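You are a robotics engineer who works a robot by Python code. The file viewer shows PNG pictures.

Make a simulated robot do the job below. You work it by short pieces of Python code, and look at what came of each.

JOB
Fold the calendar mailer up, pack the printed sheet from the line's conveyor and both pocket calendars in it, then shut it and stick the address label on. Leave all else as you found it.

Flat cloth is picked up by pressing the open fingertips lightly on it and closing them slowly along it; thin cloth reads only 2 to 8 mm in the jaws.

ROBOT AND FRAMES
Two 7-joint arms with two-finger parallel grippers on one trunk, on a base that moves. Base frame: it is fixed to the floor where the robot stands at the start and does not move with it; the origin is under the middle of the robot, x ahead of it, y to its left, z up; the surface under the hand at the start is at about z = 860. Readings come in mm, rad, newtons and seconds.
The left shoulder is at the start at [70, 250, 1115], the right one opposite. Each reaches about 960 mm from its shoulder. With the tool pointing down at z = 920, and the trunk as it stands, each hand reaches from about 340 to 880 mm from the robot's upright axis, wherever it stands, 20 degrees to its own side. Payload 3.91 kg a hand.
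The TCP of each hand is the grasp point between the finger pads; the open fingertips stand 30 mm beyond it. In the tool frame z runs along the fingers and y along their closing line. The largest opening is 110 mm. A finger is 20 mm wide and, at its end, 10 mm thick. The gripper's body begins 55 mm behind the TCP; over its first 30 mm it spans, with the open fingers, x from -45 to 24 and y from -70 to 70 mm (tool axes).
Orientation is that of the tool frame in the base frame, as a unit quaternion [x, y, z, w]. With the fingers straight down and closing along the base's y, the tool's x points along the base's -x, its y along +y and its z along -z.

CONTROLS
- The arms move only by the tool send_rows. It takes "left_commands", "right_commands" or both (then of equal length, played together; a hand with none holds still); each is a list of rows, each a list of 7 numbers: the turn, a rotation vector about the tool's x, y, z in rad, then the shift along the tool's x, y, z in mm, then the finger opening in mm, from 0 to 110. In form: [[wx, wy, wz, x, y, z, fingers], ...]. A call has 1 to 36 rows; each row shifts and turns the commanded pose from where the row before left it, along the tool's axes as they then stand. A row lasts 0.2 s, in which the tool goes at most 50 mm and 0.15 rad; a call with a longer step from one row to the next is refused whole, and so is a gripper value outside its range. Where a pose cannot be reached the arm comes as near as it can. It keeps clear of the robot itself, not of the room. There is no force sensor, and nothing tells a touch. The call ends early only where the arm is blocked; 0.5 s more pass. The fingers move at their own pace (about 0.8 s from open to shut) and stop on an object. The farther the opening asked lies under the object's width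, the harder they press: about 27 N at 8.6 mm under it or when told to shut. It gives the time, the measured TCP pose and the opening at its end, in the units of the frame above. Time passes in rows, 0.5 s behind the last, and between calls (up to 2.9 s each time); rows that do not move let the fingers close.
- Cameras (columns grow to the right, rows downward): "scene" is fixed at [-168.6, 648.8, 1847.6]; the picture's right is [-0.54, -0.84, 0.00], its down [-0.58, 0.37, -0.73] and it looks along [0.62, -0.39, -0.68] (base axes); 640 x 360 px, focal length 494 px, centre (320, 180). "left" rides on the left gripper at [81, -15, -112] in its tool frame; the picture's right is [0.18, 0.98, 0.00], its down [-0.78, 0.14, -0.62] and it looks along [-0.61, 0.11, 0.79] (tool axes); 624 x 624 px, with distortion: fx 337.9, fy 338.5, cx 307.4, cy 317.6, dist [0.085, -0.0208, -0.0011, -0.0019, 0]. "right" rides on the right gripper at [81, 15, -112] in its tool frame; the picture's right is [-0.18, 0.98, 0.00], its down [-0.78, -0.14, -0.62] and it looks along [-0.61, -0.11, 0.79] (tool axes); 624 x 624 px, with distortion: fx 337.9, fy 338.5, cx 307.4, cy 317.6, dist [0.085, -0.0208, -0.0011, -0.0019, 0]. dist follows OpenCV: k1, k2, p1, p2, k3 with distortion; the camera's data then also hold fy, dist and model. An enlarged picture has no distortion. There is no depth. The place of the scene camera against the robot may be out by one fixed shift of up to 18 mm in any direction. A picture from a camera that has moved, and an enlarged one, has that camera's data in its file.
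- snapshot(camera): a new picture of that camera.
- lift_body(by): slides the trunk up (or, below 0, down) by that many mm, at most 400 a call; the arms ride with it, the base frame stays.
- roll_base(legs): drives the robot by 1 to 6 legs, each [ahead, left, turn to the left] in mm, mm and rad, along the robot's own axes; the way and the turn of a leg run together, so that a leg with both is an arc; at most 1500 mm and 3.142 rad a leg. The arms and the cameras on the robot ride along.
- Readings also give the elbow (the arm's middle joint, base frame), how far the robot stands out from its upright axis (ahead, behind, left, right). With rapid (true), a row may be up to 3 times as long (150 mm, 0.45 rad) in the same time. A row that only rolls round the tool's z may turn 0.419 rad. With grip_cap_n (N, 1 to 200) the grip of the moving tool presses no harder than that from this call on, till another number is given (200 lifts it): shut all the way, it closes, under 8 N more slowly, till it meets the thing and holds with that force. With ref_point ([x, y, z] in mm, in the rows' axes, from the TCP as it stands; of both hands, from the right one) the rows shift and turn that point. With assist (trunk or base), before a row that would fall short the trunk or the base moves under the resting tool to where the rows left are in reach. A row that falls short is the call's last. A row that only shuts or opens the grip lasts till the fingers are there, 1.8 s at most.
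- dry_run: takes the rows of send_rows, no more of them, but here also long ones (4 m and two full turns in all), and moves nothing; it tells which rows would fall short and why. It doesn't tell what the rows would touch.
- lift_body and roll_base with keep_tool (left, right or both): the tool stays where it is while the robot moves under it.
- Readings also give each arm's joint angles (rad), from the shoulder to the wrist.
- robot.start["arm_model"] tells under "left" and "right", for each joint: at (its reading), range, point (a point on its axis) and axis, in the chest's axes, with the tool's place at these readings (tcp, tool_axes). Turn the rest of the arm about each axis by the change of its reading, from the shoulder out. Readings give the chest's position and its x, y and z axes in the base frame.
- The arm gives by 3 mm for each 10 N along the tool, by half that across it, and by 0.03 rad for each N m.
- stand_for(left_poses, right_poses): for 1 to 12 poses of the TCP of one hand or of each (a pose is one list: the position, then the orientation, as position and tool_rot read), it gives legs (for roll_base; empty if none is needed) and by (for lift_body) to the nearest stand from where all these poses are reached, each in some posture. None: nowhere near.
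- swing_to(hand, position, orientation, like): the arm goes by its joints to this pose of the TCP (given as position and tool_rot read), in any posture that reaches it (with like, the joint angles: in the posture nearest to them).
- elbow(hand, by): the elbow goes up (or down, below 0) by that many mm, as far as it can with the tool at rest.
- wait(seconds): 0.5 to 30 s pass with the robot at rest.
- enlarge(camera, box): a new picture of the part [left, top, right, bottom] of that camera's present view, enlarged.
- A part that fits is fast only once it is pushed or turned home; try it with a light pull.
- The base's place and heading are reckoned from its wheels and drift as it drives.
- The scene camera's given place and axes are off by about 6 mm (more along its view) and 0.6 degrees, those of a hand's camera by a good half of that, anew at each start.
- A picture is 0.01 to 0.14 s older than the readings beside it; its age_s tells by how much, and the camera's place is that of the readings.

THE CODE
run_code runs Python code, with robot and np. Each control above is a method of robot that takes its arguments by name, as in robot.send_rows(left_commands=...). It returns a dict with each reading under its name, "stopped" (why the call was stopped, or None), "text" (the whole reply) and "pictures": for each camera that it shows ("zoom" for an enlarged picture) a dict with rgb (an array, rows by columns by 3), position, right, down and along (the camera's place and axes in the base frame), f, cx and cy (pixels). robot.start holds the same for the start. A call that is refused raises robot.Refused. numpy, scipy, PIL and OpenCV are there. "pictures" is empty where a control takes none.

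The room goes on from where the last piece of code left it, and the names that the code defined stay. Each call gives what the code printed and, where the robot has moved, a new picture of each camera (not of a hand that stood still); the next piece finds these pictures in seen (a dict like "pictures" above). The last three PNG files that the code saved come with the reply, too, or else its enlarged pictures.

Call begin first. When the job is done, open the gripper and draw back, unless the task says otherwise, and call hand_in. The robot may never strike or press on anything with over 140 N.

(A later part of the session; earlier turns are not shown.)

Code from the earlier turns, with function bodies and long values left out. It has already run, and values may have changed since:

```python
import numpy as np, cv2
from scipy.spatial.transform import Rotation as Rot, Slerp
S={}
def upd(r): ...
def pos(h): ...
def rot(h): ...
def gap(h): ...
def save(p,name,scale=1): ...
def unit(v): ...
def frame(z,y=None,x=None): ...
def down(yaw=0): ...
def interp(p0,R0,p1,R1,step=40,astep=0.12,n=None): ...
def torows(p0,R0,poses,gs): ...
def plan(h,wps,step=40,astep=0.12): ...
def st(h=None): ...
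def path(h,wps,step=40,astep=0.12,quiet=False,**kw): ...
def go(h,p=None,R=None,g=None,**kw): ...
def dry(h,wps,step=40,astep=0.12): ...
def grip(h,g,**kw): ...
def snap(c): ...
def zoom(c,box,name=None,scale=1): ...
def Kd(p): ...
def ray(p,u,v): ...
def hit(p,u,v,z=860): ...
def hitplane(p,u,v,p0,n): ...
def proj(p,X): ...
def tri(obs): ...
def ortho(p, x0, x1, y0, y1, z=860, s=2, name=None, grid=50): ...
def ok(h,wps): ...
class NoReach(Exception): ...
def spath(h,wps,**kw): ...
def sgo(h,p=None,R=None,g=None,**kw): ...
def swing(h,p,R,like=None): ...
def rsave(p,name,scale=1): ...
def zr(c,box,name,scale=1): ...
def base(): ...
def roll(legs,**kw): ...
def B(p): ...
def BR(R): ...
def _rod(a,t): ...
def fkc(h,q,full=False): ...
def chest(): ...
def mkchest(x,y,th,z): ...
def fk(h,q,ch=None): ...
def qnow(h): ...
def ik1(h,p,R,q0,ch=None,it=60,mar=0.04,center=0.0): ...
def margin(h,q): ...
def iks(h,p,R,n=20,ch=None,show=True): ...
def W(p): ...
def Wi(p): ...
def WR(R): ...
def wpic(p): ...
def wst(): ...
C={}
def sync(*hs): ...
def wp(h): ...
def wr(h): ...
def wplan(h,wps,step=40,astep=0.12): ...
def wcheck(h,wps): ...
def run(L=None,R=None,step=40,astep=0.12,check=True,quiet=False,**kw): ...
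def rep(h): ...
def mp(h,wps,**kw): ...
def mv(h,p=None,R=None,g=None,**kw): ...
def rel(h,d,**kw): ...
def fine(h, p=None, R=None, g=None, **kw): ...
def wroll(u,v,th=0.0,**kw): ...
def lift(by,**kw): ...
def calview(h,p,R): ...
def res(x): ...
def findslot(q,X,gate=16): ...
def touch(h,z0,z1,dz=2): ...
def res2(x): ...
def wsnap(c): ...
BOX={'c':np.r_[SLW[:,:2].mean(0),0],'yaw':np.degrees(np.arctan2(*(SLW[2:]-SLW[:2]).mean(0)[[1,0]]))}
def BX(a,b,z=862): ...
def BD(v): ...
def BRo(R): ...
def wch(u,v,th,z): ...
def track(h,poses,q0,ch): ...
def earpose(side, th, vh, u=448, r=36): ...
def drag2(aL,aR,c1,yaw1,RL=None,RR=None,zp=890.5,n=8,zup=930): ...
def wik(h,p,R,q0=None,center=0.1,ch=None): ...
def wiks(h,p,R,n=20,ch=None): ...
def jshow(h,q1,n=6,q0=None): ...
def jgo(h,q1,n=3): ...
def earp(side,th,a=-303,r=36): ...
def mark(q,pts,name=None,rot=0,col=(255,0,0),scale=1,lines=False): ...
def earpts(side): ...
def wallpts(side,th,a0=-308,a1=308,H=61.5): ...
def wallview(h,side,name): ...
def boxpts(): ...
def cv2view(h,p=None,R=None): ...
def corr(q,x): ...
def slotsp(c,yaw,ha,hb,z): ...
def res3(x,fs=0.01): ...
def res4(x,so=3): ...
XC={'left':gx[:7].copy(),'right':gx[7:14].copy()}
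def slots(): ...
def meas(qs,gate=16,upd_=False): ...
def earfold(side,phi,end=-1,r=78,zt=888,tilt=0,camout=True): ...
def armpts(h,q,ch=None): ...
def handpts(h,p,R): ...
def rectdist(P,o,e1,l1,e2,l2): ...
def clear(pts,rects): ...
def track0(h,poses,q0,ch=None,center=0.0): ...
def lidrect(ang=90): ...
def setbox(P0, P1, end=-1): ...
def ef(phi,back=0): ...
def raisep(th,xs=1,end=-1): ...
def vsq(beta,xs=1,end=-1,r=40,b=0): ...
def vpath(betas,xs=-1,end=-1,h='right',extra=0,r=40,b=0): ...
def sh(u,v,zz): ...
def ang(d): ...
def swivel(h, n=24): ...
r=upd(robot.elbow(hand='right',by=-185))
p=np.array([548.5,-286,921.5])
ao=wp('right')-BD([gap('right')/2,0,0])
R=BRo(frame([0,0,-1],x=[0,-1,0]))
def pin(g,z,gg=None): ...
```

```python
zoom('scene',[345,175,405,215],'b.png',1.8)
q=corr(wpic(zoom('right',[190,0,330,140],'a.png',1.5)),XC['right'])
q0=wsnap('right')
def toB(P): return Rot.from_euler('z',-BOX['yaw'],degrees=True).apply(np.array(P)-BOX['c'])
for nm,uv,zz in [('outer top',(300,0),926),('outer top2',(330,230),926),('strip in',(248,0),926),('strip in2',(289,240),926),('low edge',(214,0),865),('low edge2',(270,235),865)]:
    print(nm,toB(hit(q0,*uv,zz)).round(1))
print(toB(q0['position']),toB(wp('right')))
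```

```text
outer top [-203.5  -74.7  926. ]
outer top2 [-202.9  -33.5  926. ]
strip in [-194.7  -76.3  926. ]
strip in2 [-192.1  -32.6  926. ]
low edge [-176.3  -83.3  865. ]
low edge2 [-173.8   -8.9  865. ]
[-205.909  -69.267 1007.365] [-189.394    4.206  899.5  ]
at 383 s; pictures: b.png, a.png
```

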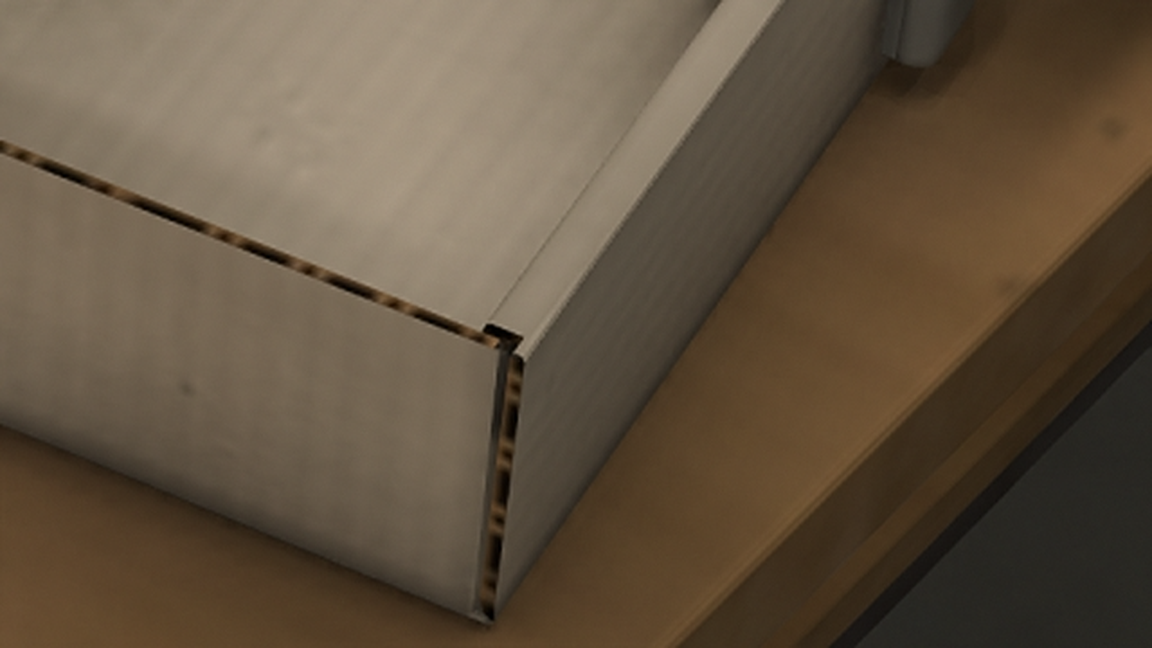

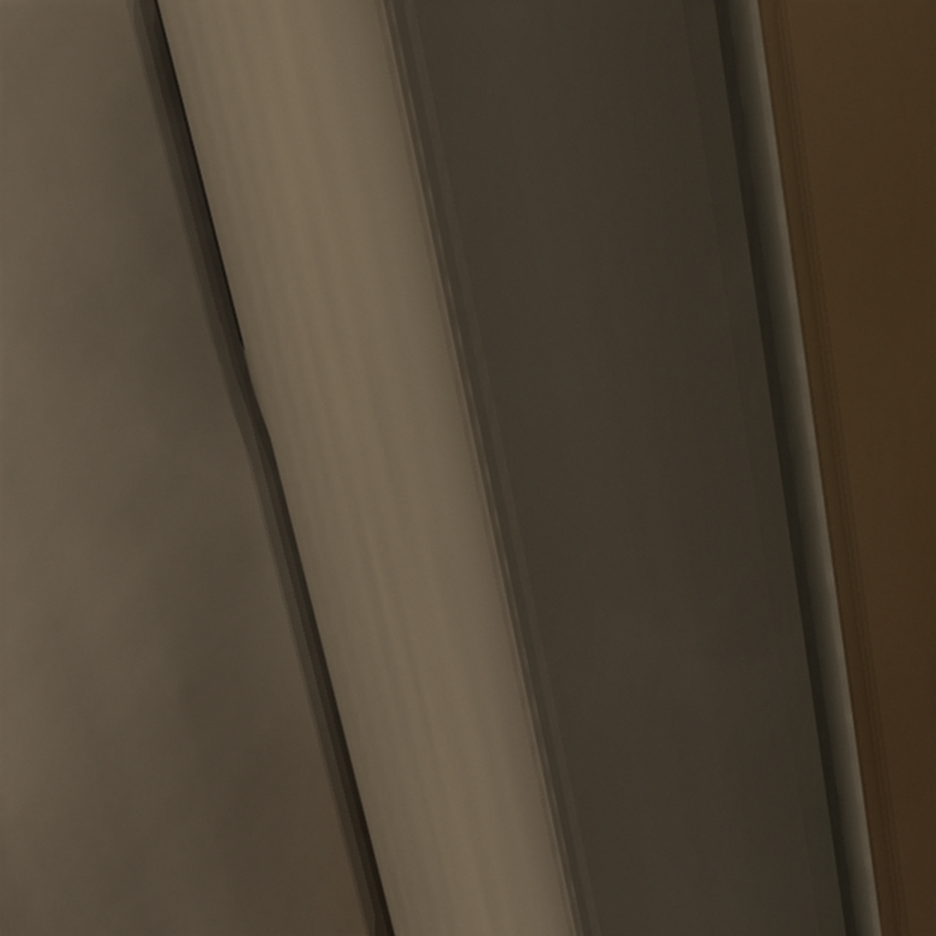

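```python
sync('right'); p0,R0=C['right']; R0=BRo(frame([0,0,-1],x=[0,-1,0]))
piv=p0+[0,0,-30]-BD([gap('right')/2,0,0]); print(toB(piv))
def tilt(d,g):
    Rt=Rot.from_rotvec(BD([0,-1,0])*np.radians(d))
    return piv+Rt.apply(BD([g/2,0,30])),Rt*R0
for d in (2,4,6,8,10):
    mv('right',*tilt(d,gap('right')-2),check=False); 
    if gap('right')<13: break
rep('left'); zoom('right',[120,0,420,300],'a.png',1.3); zoom('scene',[345,175,405,215],'b.png',1.3);
```

```text
[-201.544    4.206  869.5  ]
right [ 549.5 -289.9  899.6] err [ 0.1 -0.8 -0.3] aerr [-0.005  0.009 -0.008] gap 23.9 t 383.1
right [ 545.4 -290.6  900.6] err [-2.8 -1.2  0.4] aerr [-0.003  0.018 -0.003] gap 22.9 t 383.9
right [ 545.4 -290.4  900.9] err [-1.2 -0.8  0.5] aerr [-0.005  0.024 -0.001] gap 22.1 t 384.4
right [ 543.5 -290.3  901.7] err [-1.6 -0.4  1.1] aerr [-0.008  0.021 -0.003] gap 21.8 t 385.1
right [ 543.2 -290.5  900.5] err [-0.7 -0.4 -0.3] aerr [-0.005  0.027 -0.003] gap 20.3 t 385.8
left [ 717.2 -213.6  893.2] err [0.1 1.4 5.2] aerr [ 0.    -0.     0.006] gap 70.1 t 385.8
at 386 s; pictures: scene, right, a.png, b.png
```

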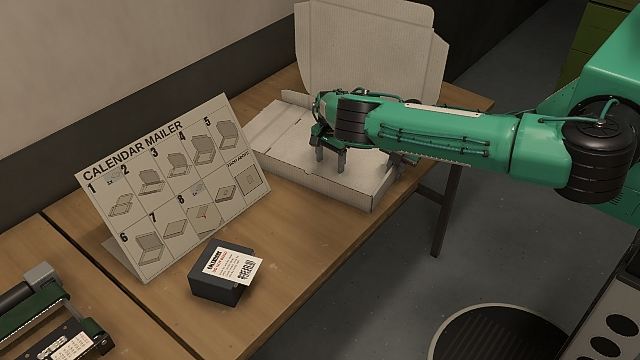

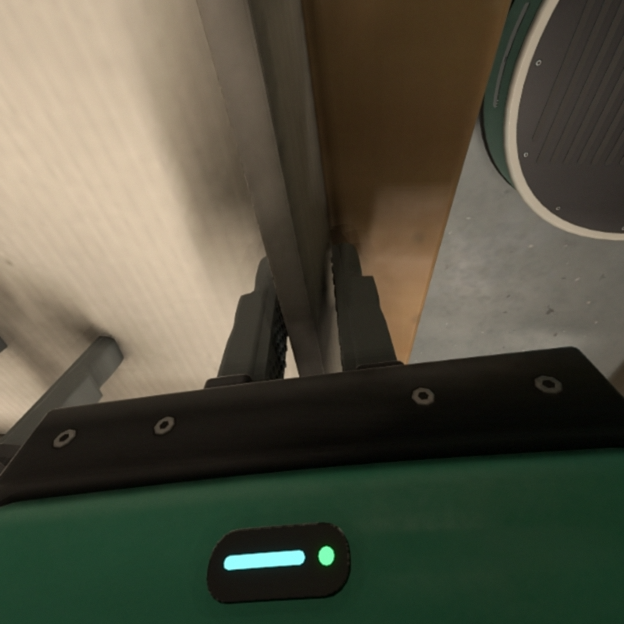

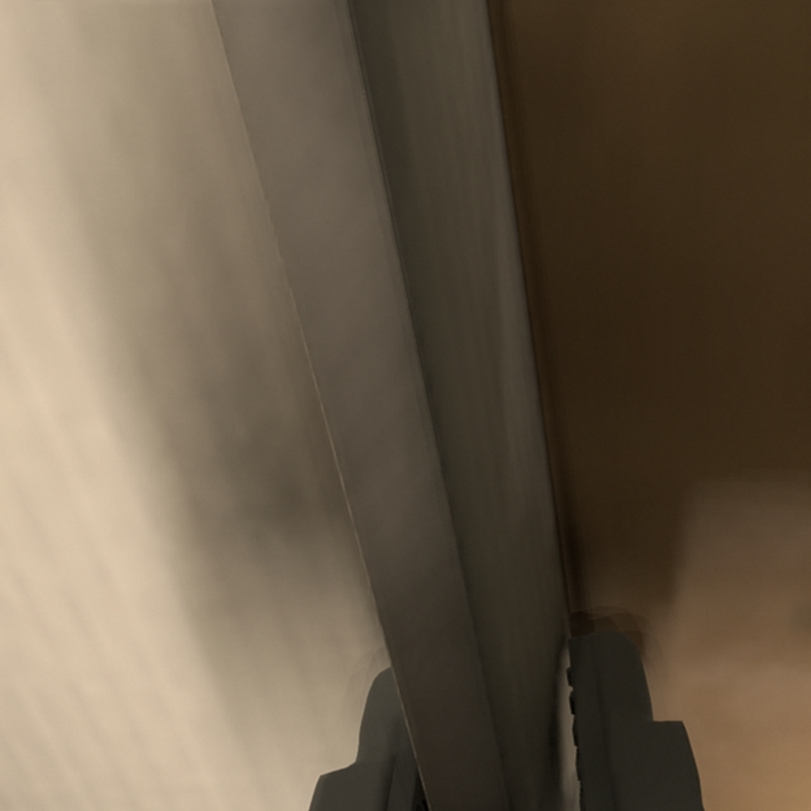

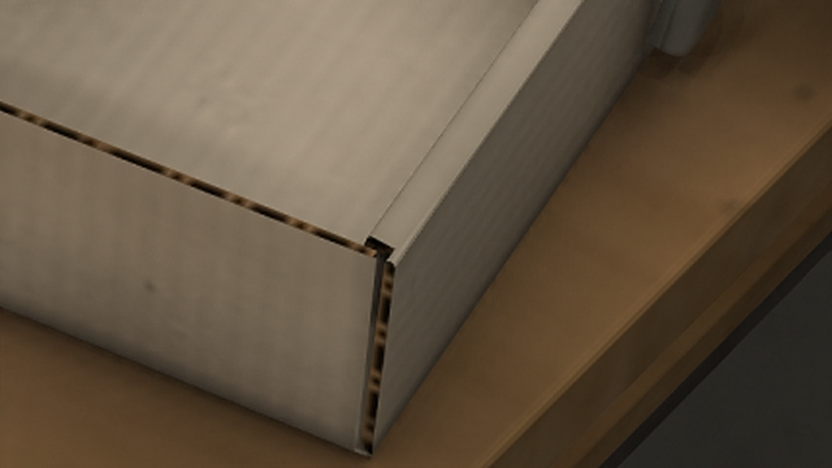

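```python
for d in (8,6,4,2,0):
    mv('right',*tilt(d,gap('right')-2),check=False)
zoom('right',[120,0,420,300],'a.png',1.3);
```

```text
right [ 543.5 -290.6  900.7] err [-0.7 -0.6  0.2] aerr [ 0.005  0.009 -0.003] gap 20.2 t 386.3
right [ 543.7 -290.9  901.5] err [-1.6 -1.   1.2] aerr [ 0.005  0.007 -0.004] gap 20.2 t 386.8
right [ 545.4 -290.4  903.2] err [-0.9 -0.7  3.1] aerr [ 0.001  0.008 -0.003] gap 19.9 t 387.3
right [ 544.9 -290.2  902.3] err [-2.3 -0.7  2.5] aerr [ 0.003  0.003 -0.003] gap 19.9 t 388.0
right [ 545.5 -290.2  902.5] err [-2.8 -0.9  3. ] aerr [ 0.009 -0.008 -0.003] gap 20.0 t 388.5
at 388 s; pictures: scene, right, a.png
```

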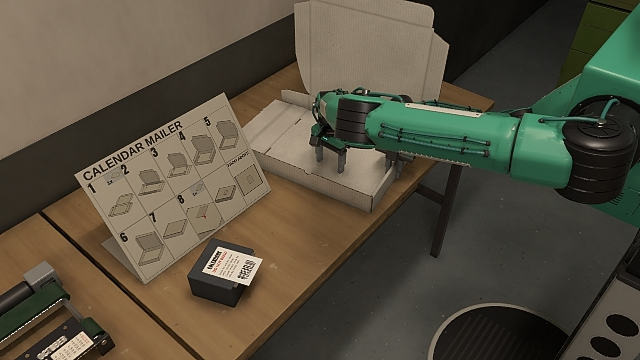

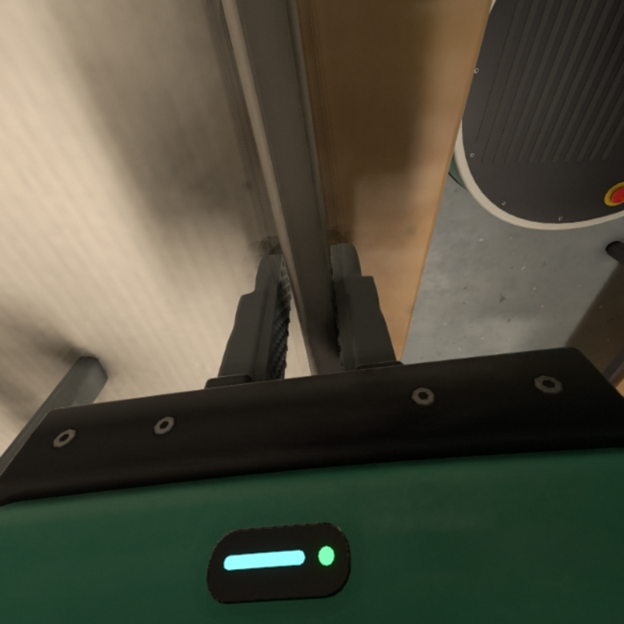

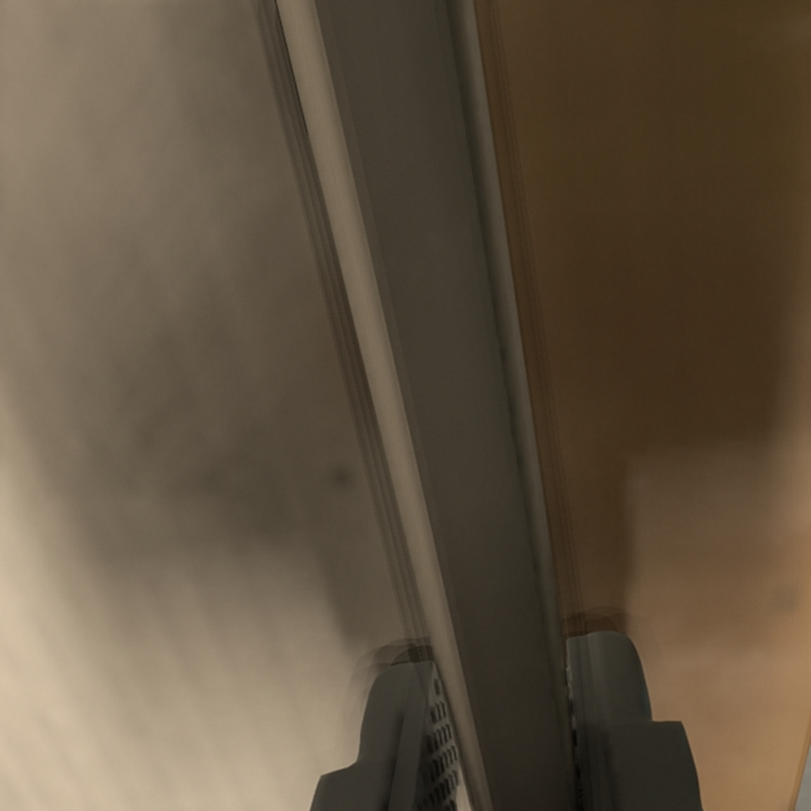

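```python
piv=piv+[0,0,3]+BD([-2,0,0])
for cyc in range(3):
    out=[]
    for d in (0,3,6,8,10,7,3,0,-2):
        if d>0 and d>np.degrees(np.arctan(max(gap('right')-9,0)/52))+1.5: continue
        mv('right',*tilt(d,gap('right')),check=False,quiet=True); e=wp('right')-C['right'][0]; out.append((d,gap('right'),float(round(e[0],1)),float(round(e[2],1))))
    print(out)
    if gap('right')<12: break
rep('left'); zoom('right',[120,0,420,300],'a.png',1.3); zoom('scene',[345,175,405,215],'b.png',1.3);
```

```text
[(0, 19.9, -1.1, 0.0), (3, 17.9, -3.5, 0.8), (6, 16.9, -1.3, 0.1), (8, 16.4, -1.1, -0.6), (7, 16.3, -1.4, -0.5), (3, 16.1, -2.1, 1.2), (0, 16.3, -2.0, 2.1), (-2, 16.5, -1.9, 1.6)]
[(0, 15.9, -2.0, 2.2), (3, 14.8, -1.1, 1.5), (6, 14.8, -1.2, 0.9), (7, 14.8, -1.1, 0.6), (3, 14.7, -0.6, 1.7), (0, 14.0, -2.9, 0.8), (-2, 14.3, -3.0, 1.1)]
[(0, 11.8, -3.1, 2.0), (3, 9.3, -3.2, 2.4), (0, 9.2, -3.1, 2.6), (-2, 9.3, -4.1, 2.8)]
left [ 717.3 -213.5  893.2] err [0.3 1.4 5.2] aerr [0.002 0.001 0.006] gap 69.7 t 398.6
at 399 s; pictures: scene, right, a.png, b.png
```

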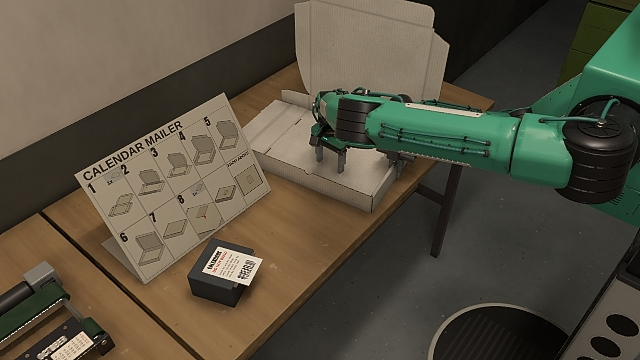

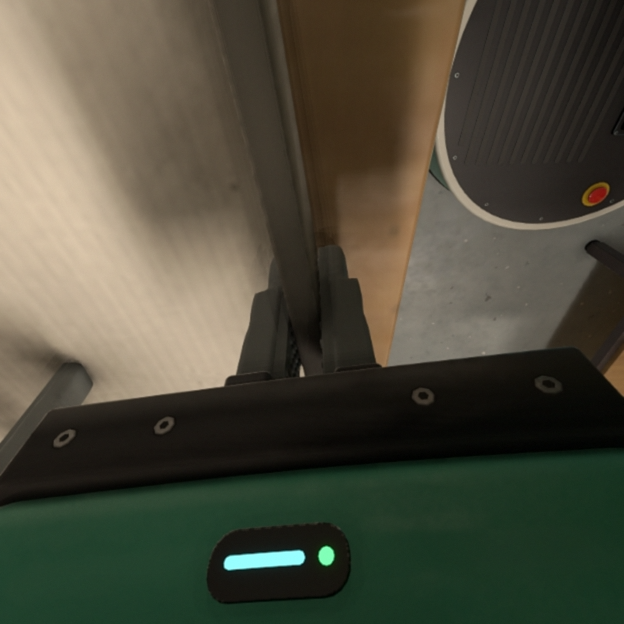

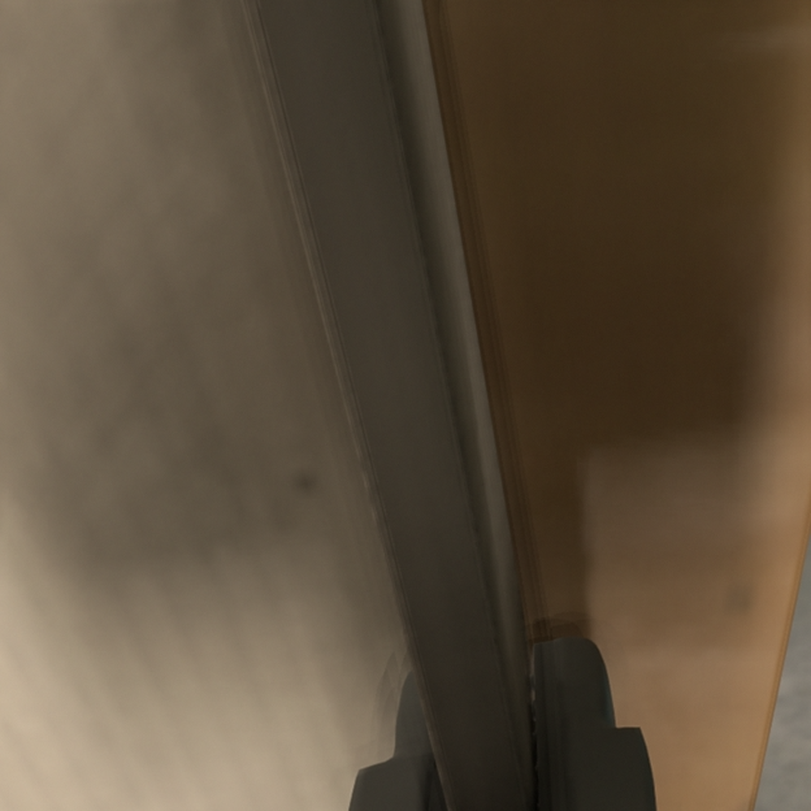

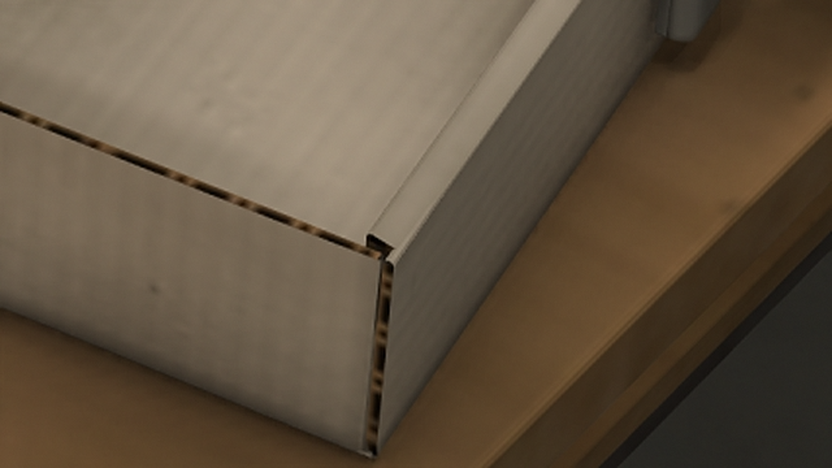

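```python
sync('right'); p=wp('right'); R=BRo(frame([0,0,-1],x=[0,-1,0]))
mv('right',p,R,7,check=False); mv('right',p,R,10.5,check=False)
zoom('scene',[345,175,405,215],'b.png',1.3)
mv('right',p,R,18,check=False); upd(robot.wait(seconds=1))
zoom('right',[120,0,420,300],'a.png',1.3); zoom('scene',[345,175,405,215],'c.png',1.3);
```

```text
right [ 539.1 -291.5  905. ] err [ 0.1 -0.  -0.1] aerr [-0.002  0.027  0.007] gap 10.0 t 399.2
right [ 539.8 -291.   902.5] err [ 0.8  0.5 -2.6] aerr [-0.007  0.02   0.004] gap 16.8 t 400.4
right [ 539.8 -291.4  902.7] err [ 0.9  0.  -2.4] aerr [-0.013  0.033  0.007] gap 18.2 t 400.9
at 402 s; pictures: scene, right, b.png, a.png, c.png
```

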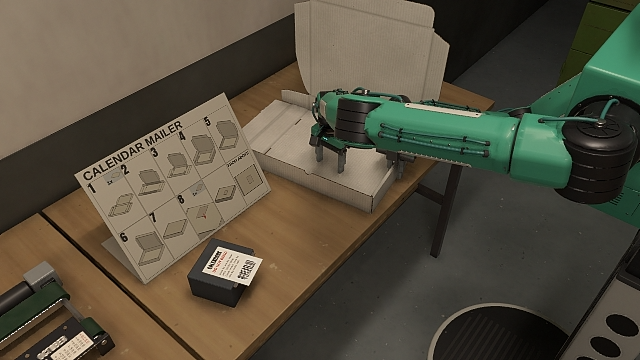

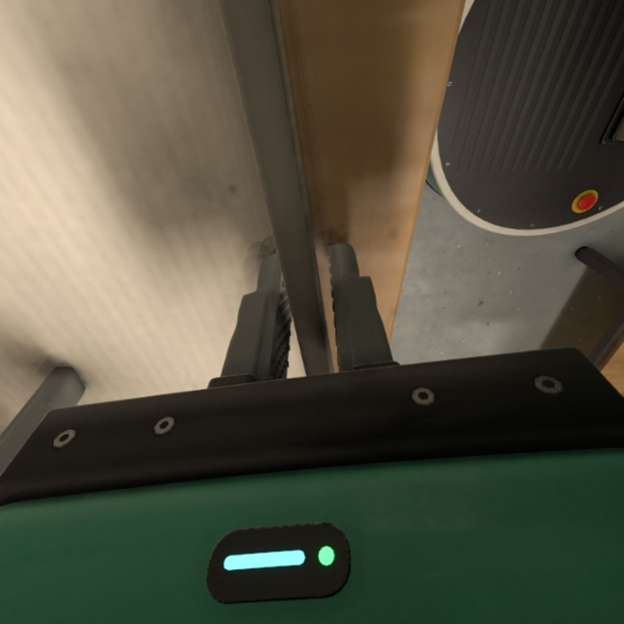

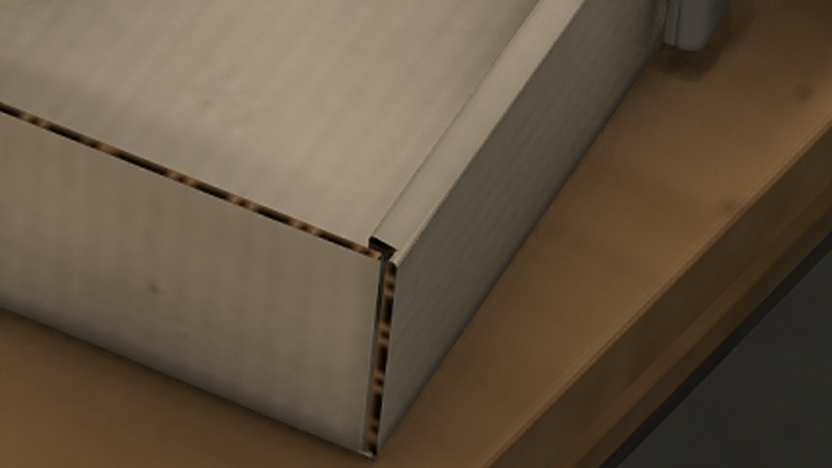

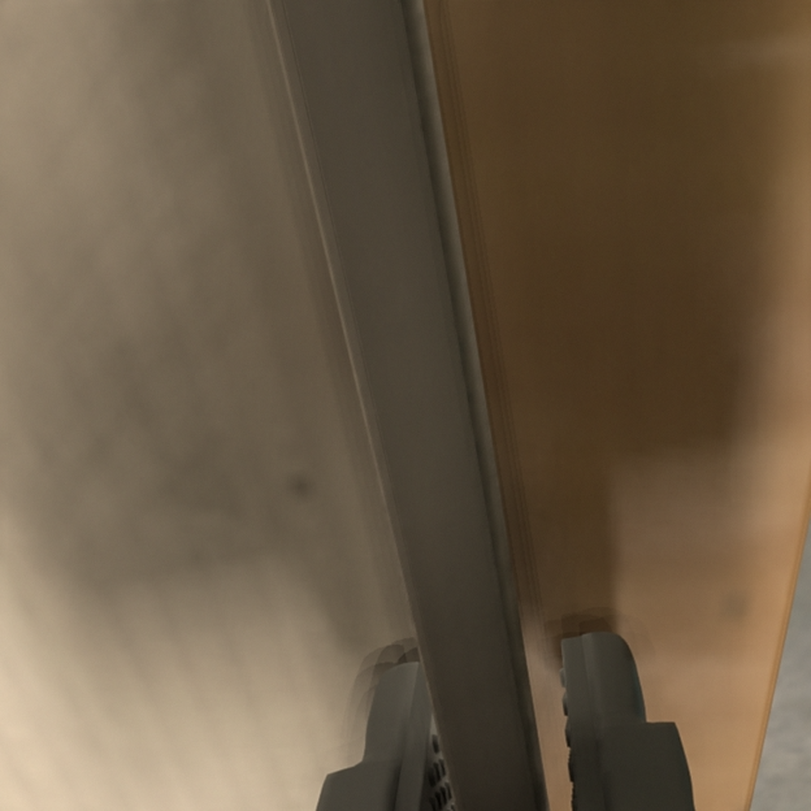

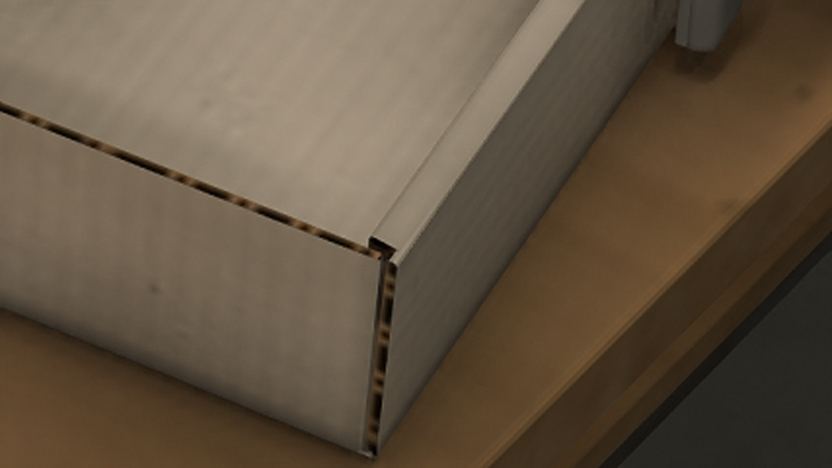

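```python
mv('right',g=30,check=False,quiet=True); rel('right',[-3,0,70],step=15); sync('right')
print(clear(armpts('right',qnow('right')),lidrect(90)))
mv('right',[430,-330,1000],frame([0.35,0,-1],x=[0,-1,0])); sync('right')
rel('left',[0,0,60],step=15); sync('left')
Rl=BRo(frame([-0.3,0,-1],x=[1,0,0]))
mv('left',BX(-70,50,935),Rl); sync('left')
b=wsnap('left'); save(b,'a.png',1.5); wst()
```

```text
right [ 538.9 -290.3  973.8] err [ 3.   1.2 -1.3] aerr [-0.014  0.031  0.006] gap 30.0 t 403.9
(33, 'fore')
right [ 429.8 -332.3 1000.6] err [-0.2 -2.3  0.6] aerr [0.008 0.    0.008] gap 30.0 t 405.1
left [ 715.3 -215.3  947.2] err [-1.8 -0.3 -0.8] aerr [ 0.    -0.007  0.006] gap 69.8 t 406.8
left [ 662.  -221.8  934.9] err [ 1.3  0.5 -0.1] aerr [ 0.001  0.004 -0.002] gap 69.8 t 409.7
left [ 661.968 -221.824  934.9  ] z [-0.287 -0.05  -0.957] y [ 0.177 -0.984 -0.001] gap 69.8 q [ 1.408  0.284 -1.894  1.082  1.854 -1.34  -2.22 ]
right [ 429.689 -330.913  999.6  ] z [ 0.325  0.011 -0.946] y [-0.946 -0.007 -0.325] gap 30.0 q [ 0.791  0.342 -1.295  2.161  0.565 -1.895 -0.105]
base [   9.428 -317.51 ] -0.001878958637635153 chest z 1331.4
at 410 s; pictures: scene, right, left, a.png
```

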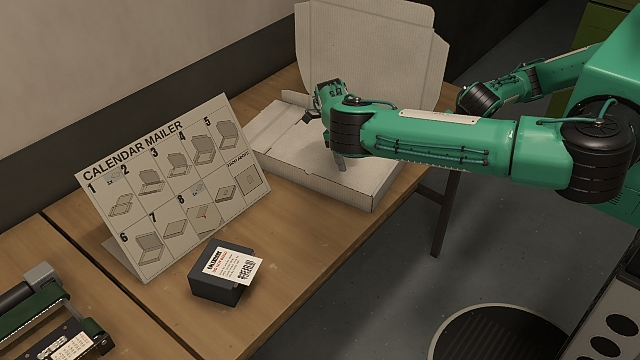

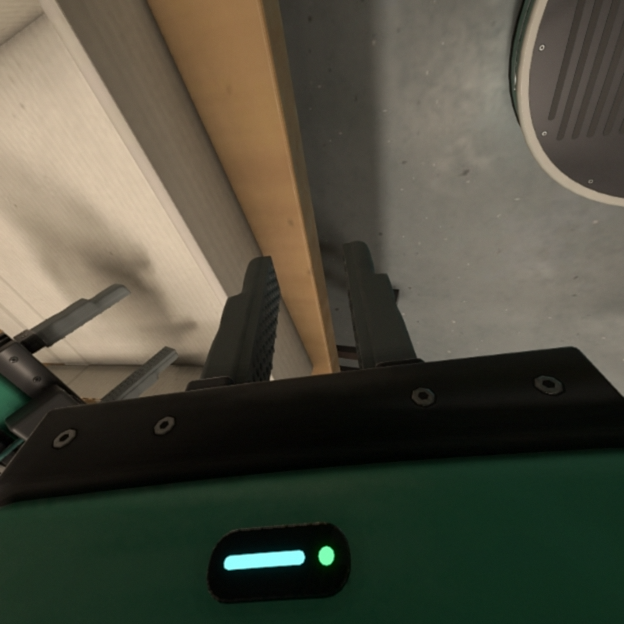

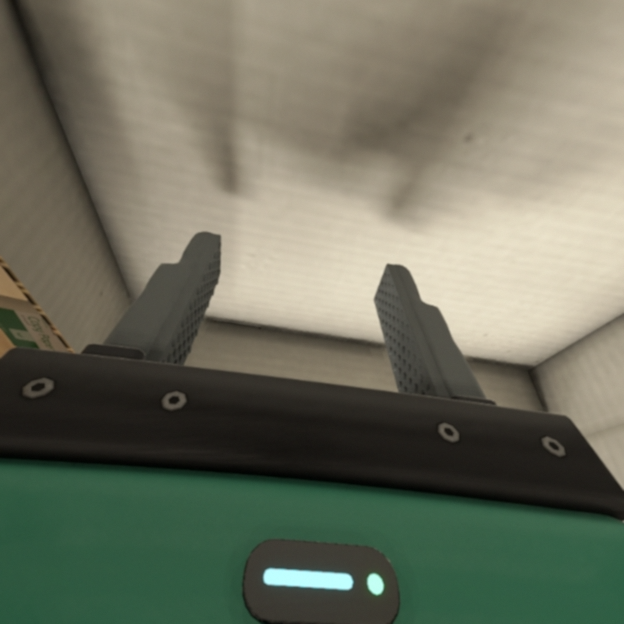

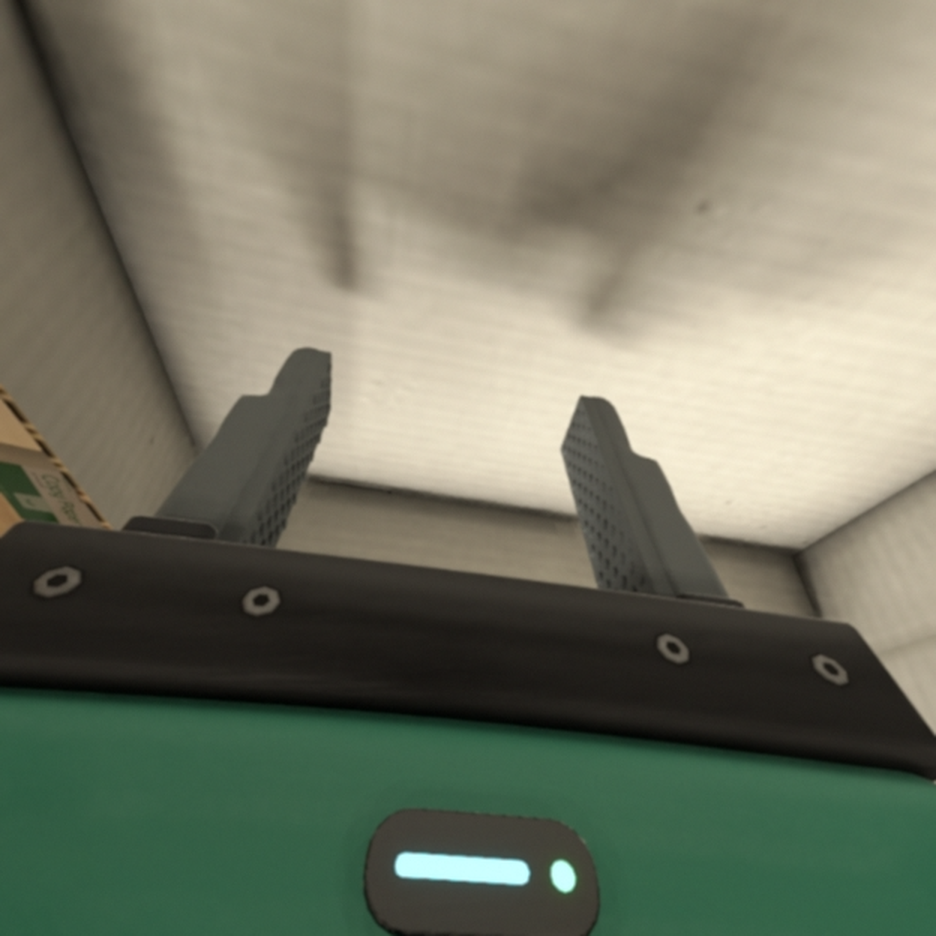

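```python
mv('left',BX(-70,65,935),g=110); sync('left')
b=wsnap('left'); uv=proj(b,slots()[0])[0]; print(uv)
zr('left',[uv[0]-70,uv[1]-50,uv[0]+70,uv[1]+50],'a.png',1.5)
uv=proj(b,slots()[1])[0]; print(uv)
zr('left',[uv[0]-70,uv[1]-50,uv[0]+70,uv[1]+50],'b.png',1.2);
```

```text
left [ 657.2 -207.7  933.9] err [-0.8 -0.1 -1.1] aerr [0. 0. 0.] gap 109.9 t 410.5
[253.06  321.962]
[465.597 353.156]
at 410 s; pictures: scene, left, a.png, b.png
```

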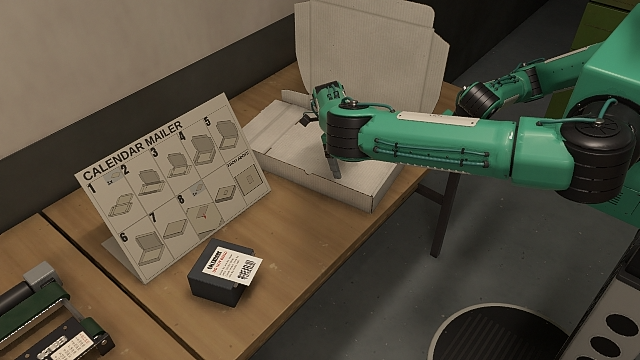

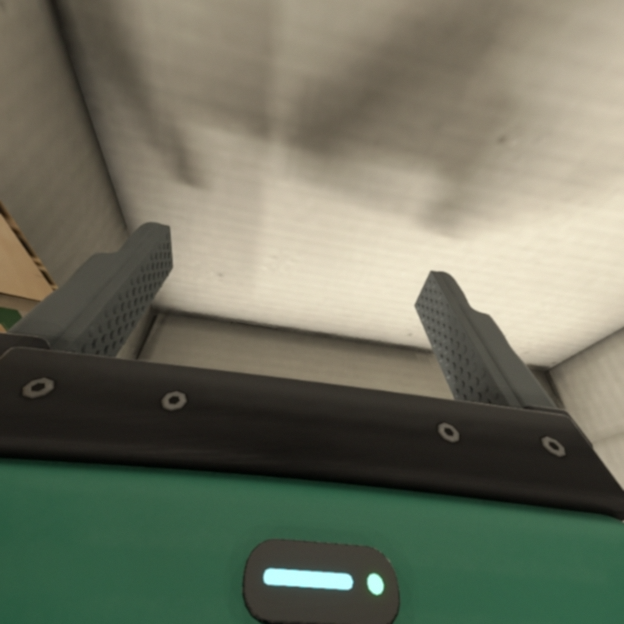

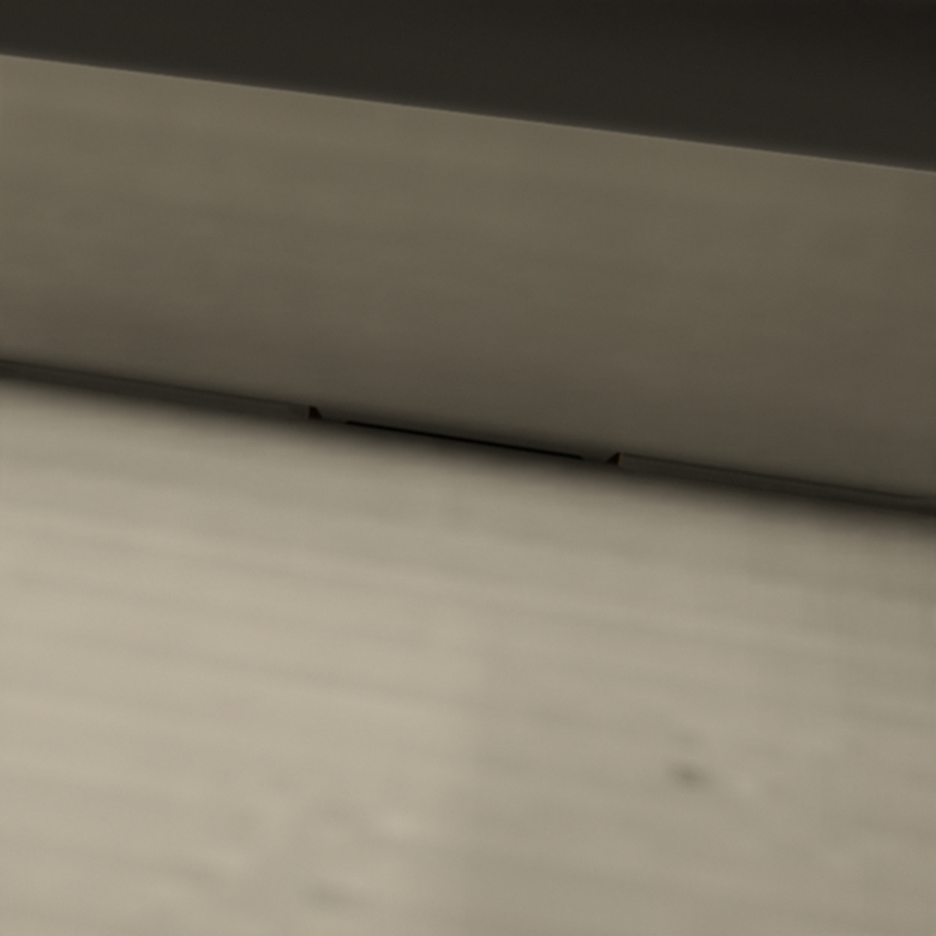

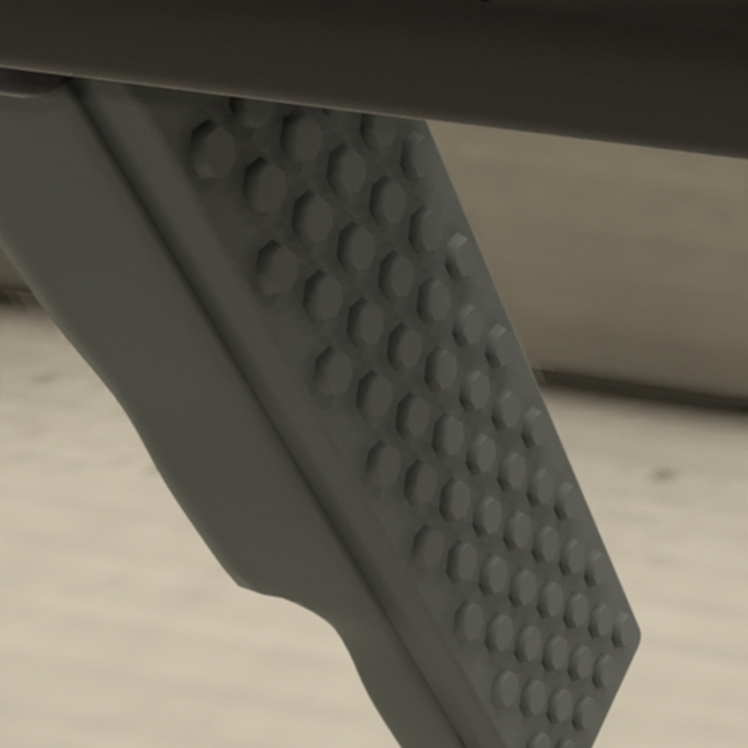

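```python
R=BRo(frame([0.1,0,-1],x=[0,-1,0])); tip=np.array([541.5,-291,928])+BD([0,10,0])
fine('right',tip+[0,0,18]-30*R.apply([0,0,1]),R,0)
print(clear(armpts('right',qnow('right')),lidrect(90)))
uv=proj(b,slots()[0])[0]
ims=[]
for dz in (1,-3,-6,-9):
    mv('right',tip+[0,0,dz]-30*R.apply([0,0,1]),R,step=4,check=False)
    ims.append(zoom('left',[uv[0]-50,uv[1]-50,uv[0]+50,uv[1]+50])['rgb'][::-1,::-1][230:370])
rel('right',[0,0,25],step=6,check=False)
ims.append(zoom('left',[uv[0]-50,uv[1]-50,uv[0]+50,uv[1]+50])['rgb'][::-1,::-1][230:370])
save(np.clip(np.concatenate(ims,0)*1.8,0,255).astype(np.uint8),'a.png',1.3); zoom('scene',[345,175,405,215],'c.png',1.3);
```

```text
right [ 539.  -282.1  976.3] err [ 2.3 -0.4  0.4] aerr [-0.005 -0.008 -0.003] gap 0.1 t 413.1
(15, 'fore')
right [ 540.1 -279.3  958.9] err [3.4 2.4 0. ] aerr [-0.005 -0.008 -0.003] gap 0.1 t 414.4
right [ 539.2 -278.8  958.3] err [2.4 2.9 3.4] aerr [-0.005 -0.008 -0.003] gap 0.1 t 414.8
right [ 539.1 -278.9  958.3] err [2.4 2.8 6.4] aerr [-0.002 -0.008  0.   ] gap 0.1 t 415.2
right [ 540.7 -278.3  955.7] err [3.9 3.4 6.8] aerr [-0.001 -0.009 -0.001] gap 0.1 t 415.6
right [ 539.  -278.9  972.4] err [ 2.2  2.7 -1.5] aerr [-0.003 -0.006  0.   ] gap 0.1 t 417.0
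at 417 s; pictures: scene, right, a.png, c.png
```

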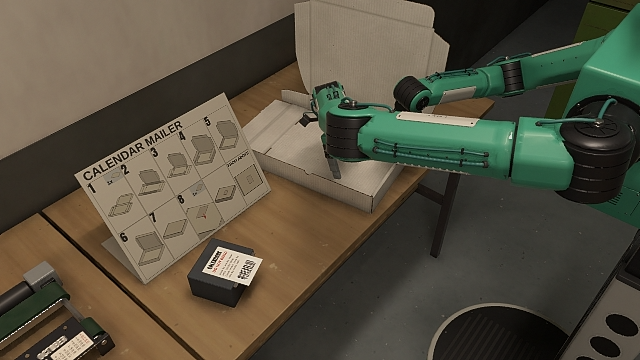

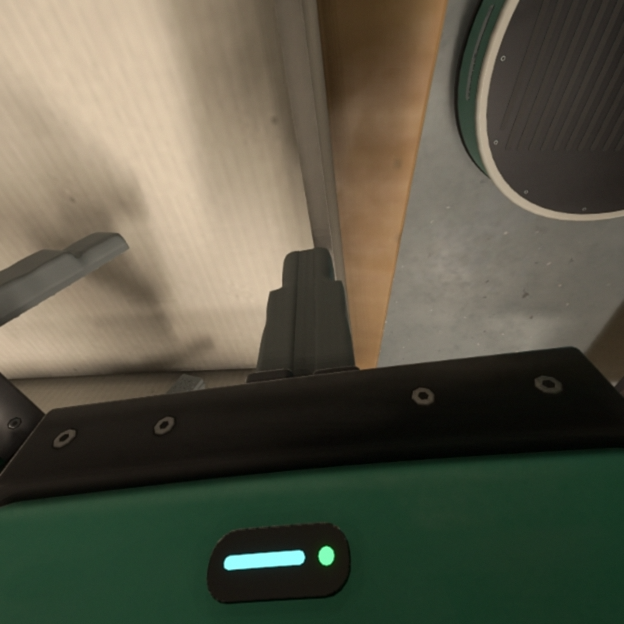

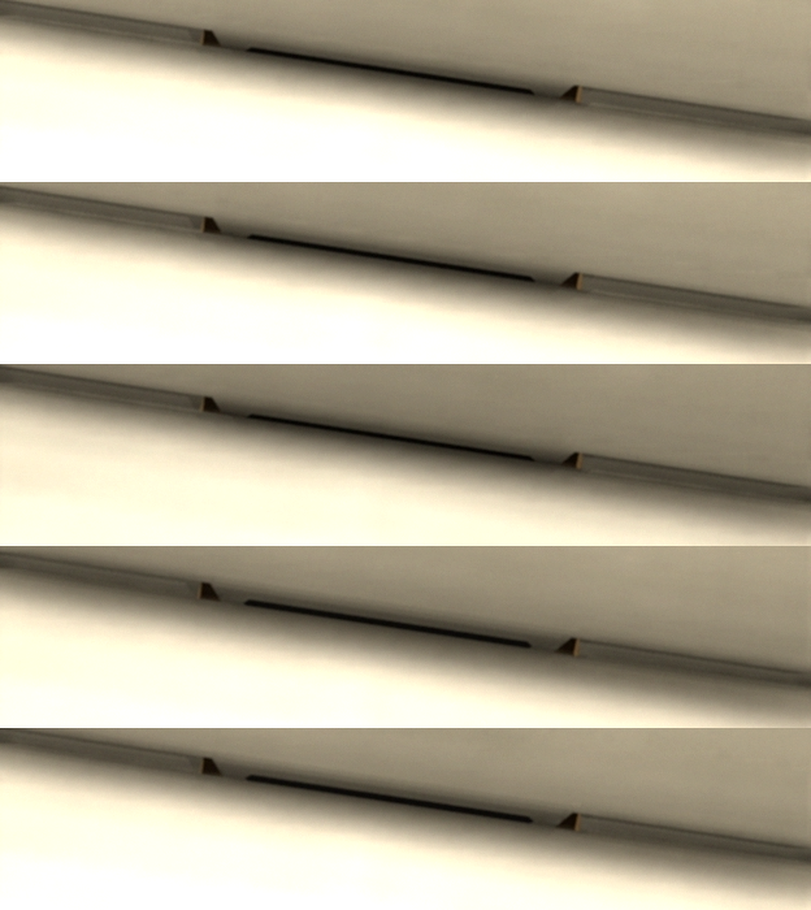

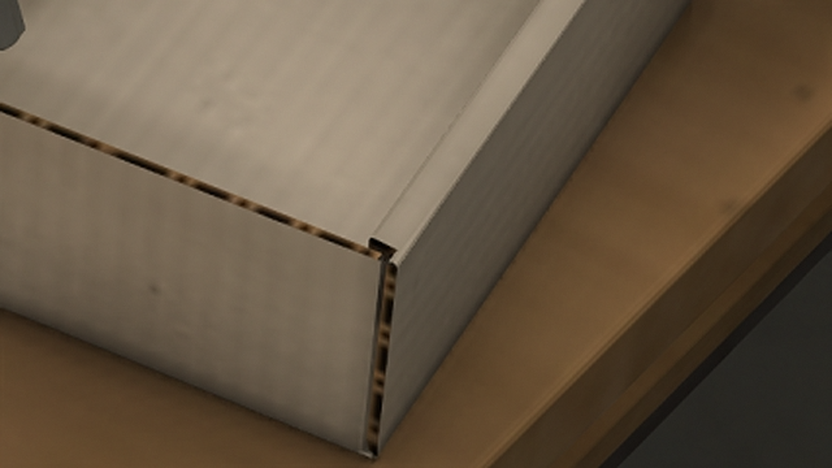

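```python
mp('right',[([420,-330,1010],None),([380,-800,1040],frame([0.3,0,-1],x=[0,-1,0]))],quiet=True); sync('right')
mp('left',[(BX(-70,65,1000),None,40),(BX(-50,164,990),BRo(down(180)))],quiet=True); sync('left')
b=wsnap('left'); mark(b,[BX(a_,164,923.5) for a_ in (-198,-150,-100,-50,0,50)]+[BX(-192,0,927),BX(-192,-100,927)],'a.png',scale=1.3); wst()
```

```text
left [ 661.872 -106.428  988.2  ] z [ 0.002 -0.002 -1.   ] y [ 0.178 -0.984  0.002] gap 40.1 q [ 1.567  0.604 -1.967  1.478  1.604 -1.169 -2.091]
right [ 382.14  -796.797 1038.3  ] z [ 0.287 -0.001 -0.958] y [-0.958  0.    -0.287] gap 0.1 q [ 0.883  1.778 -1.34   2.304  1.159 -0.918 -0.885]
base [   9.428 -317.51 ] -0.001878958637635153 chest z 1331.0
at 423 s; pictures: scene, right, left, a.png
```

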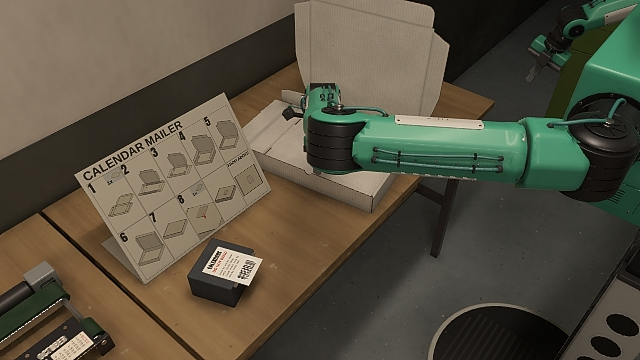

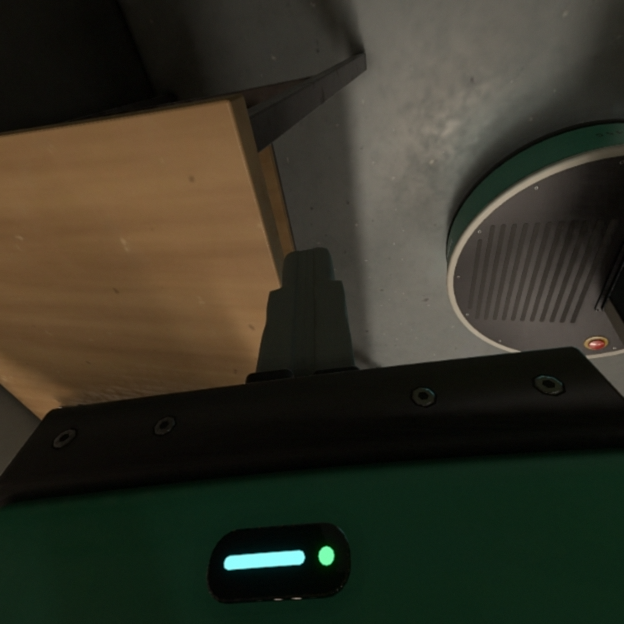

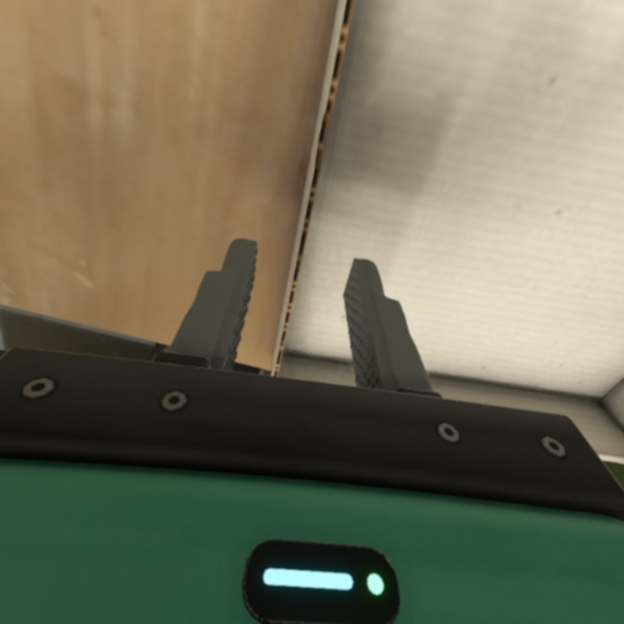

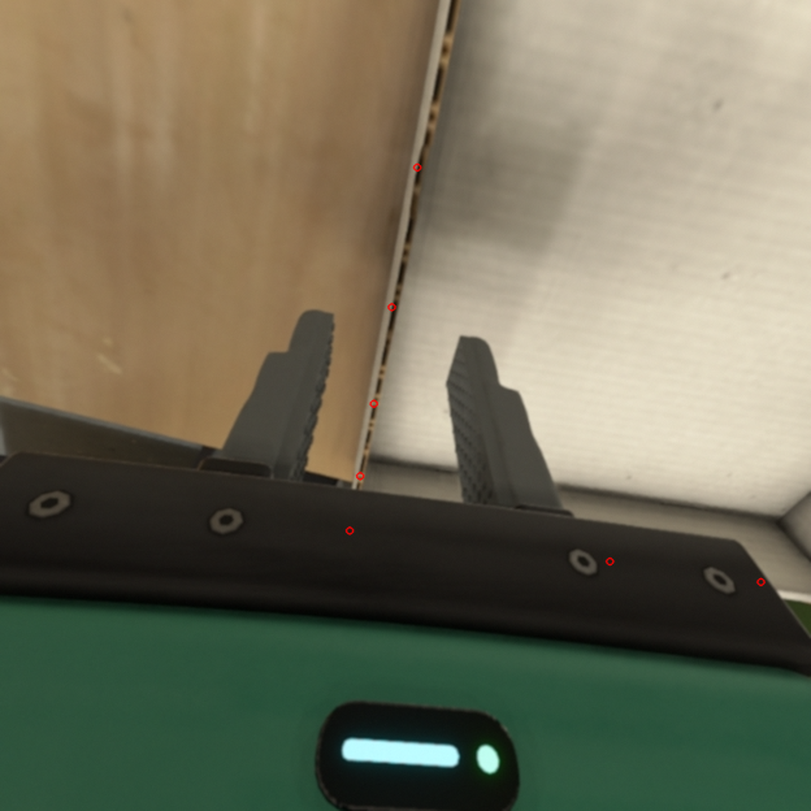

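```python
def cardrect():
    e=unit([160,0,290]); return [(np.array([785,-22,860.]),np.array([0,1.,0]),435,e,335)]
def boxmove(h,hold,targets,n=10,dryonly=False,lid=90):
    # hold(): pose of the hand for the present BOX; targets: [(c,yaw),...]
    wps=[]; cl=[]; q=qnow(h); B0=(BOX['c'].copy(),BOX['yaw'])
    for c1,y1 in targets:
        c0,y0=BOX['c'].copy(),BOX['yaw']; c1=np.r_[c1,0]
        k=int(max(2,np.linalg.norm(c1-c0)/15,abs(y1-y0)/4))
        for i in range(1,k+1):
            BOX['c']=c0+(c1-c0)*i/k; BOX['yaw']=y0+(y1-y0)*i/k; wps.append(hold())
            q,e,a=ik1(h,W(wps[-1][0]),WR(wps[-1][1]),q,it=20); P=armpts(h,q); cl.append((clear(P,lidrect(lid)),clear(P,cardrect())))
    print('lid',min(c[0] for c in cl),'card',min(c[1] for c in cl))
    if dryonly or min(min(c[0][0],c[1][0]) for c in cl)<15:
        BOX['c'],BOX['yaw']=B0; print('not moved'); return False
    mp(h,wps); return True
hold=lambda:(BX(-50,163,921),BRo(down(180)))
mv('left',*hold(),step=15); mv('left',g=0,check=False)
boxmove('left',hold,[([750,-400],10),([760,-450],35),([770,-450],90)])
```

```text
left [ 659.2 -107.5  924.8] err [-0.9  0.1  3.8] aerr [ 0.004  0.002 -0.003] gap 40.1 t 424.8
left [ 659.3 -107.5  925.1] err [-0.8  0.1  4.1] aerr [-0.002 -0.002 -0.007] gap 2.6 t 425.5
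lid (256, 'body') card (112, 'cam')
left [ 606.1 -498.8  925.6] err [-0.9  1.2  4.6] aerr [ 0.008 -0.001 -0.011] gap 2.6 t 431.5
at 431 s; pictures: scene, left
```

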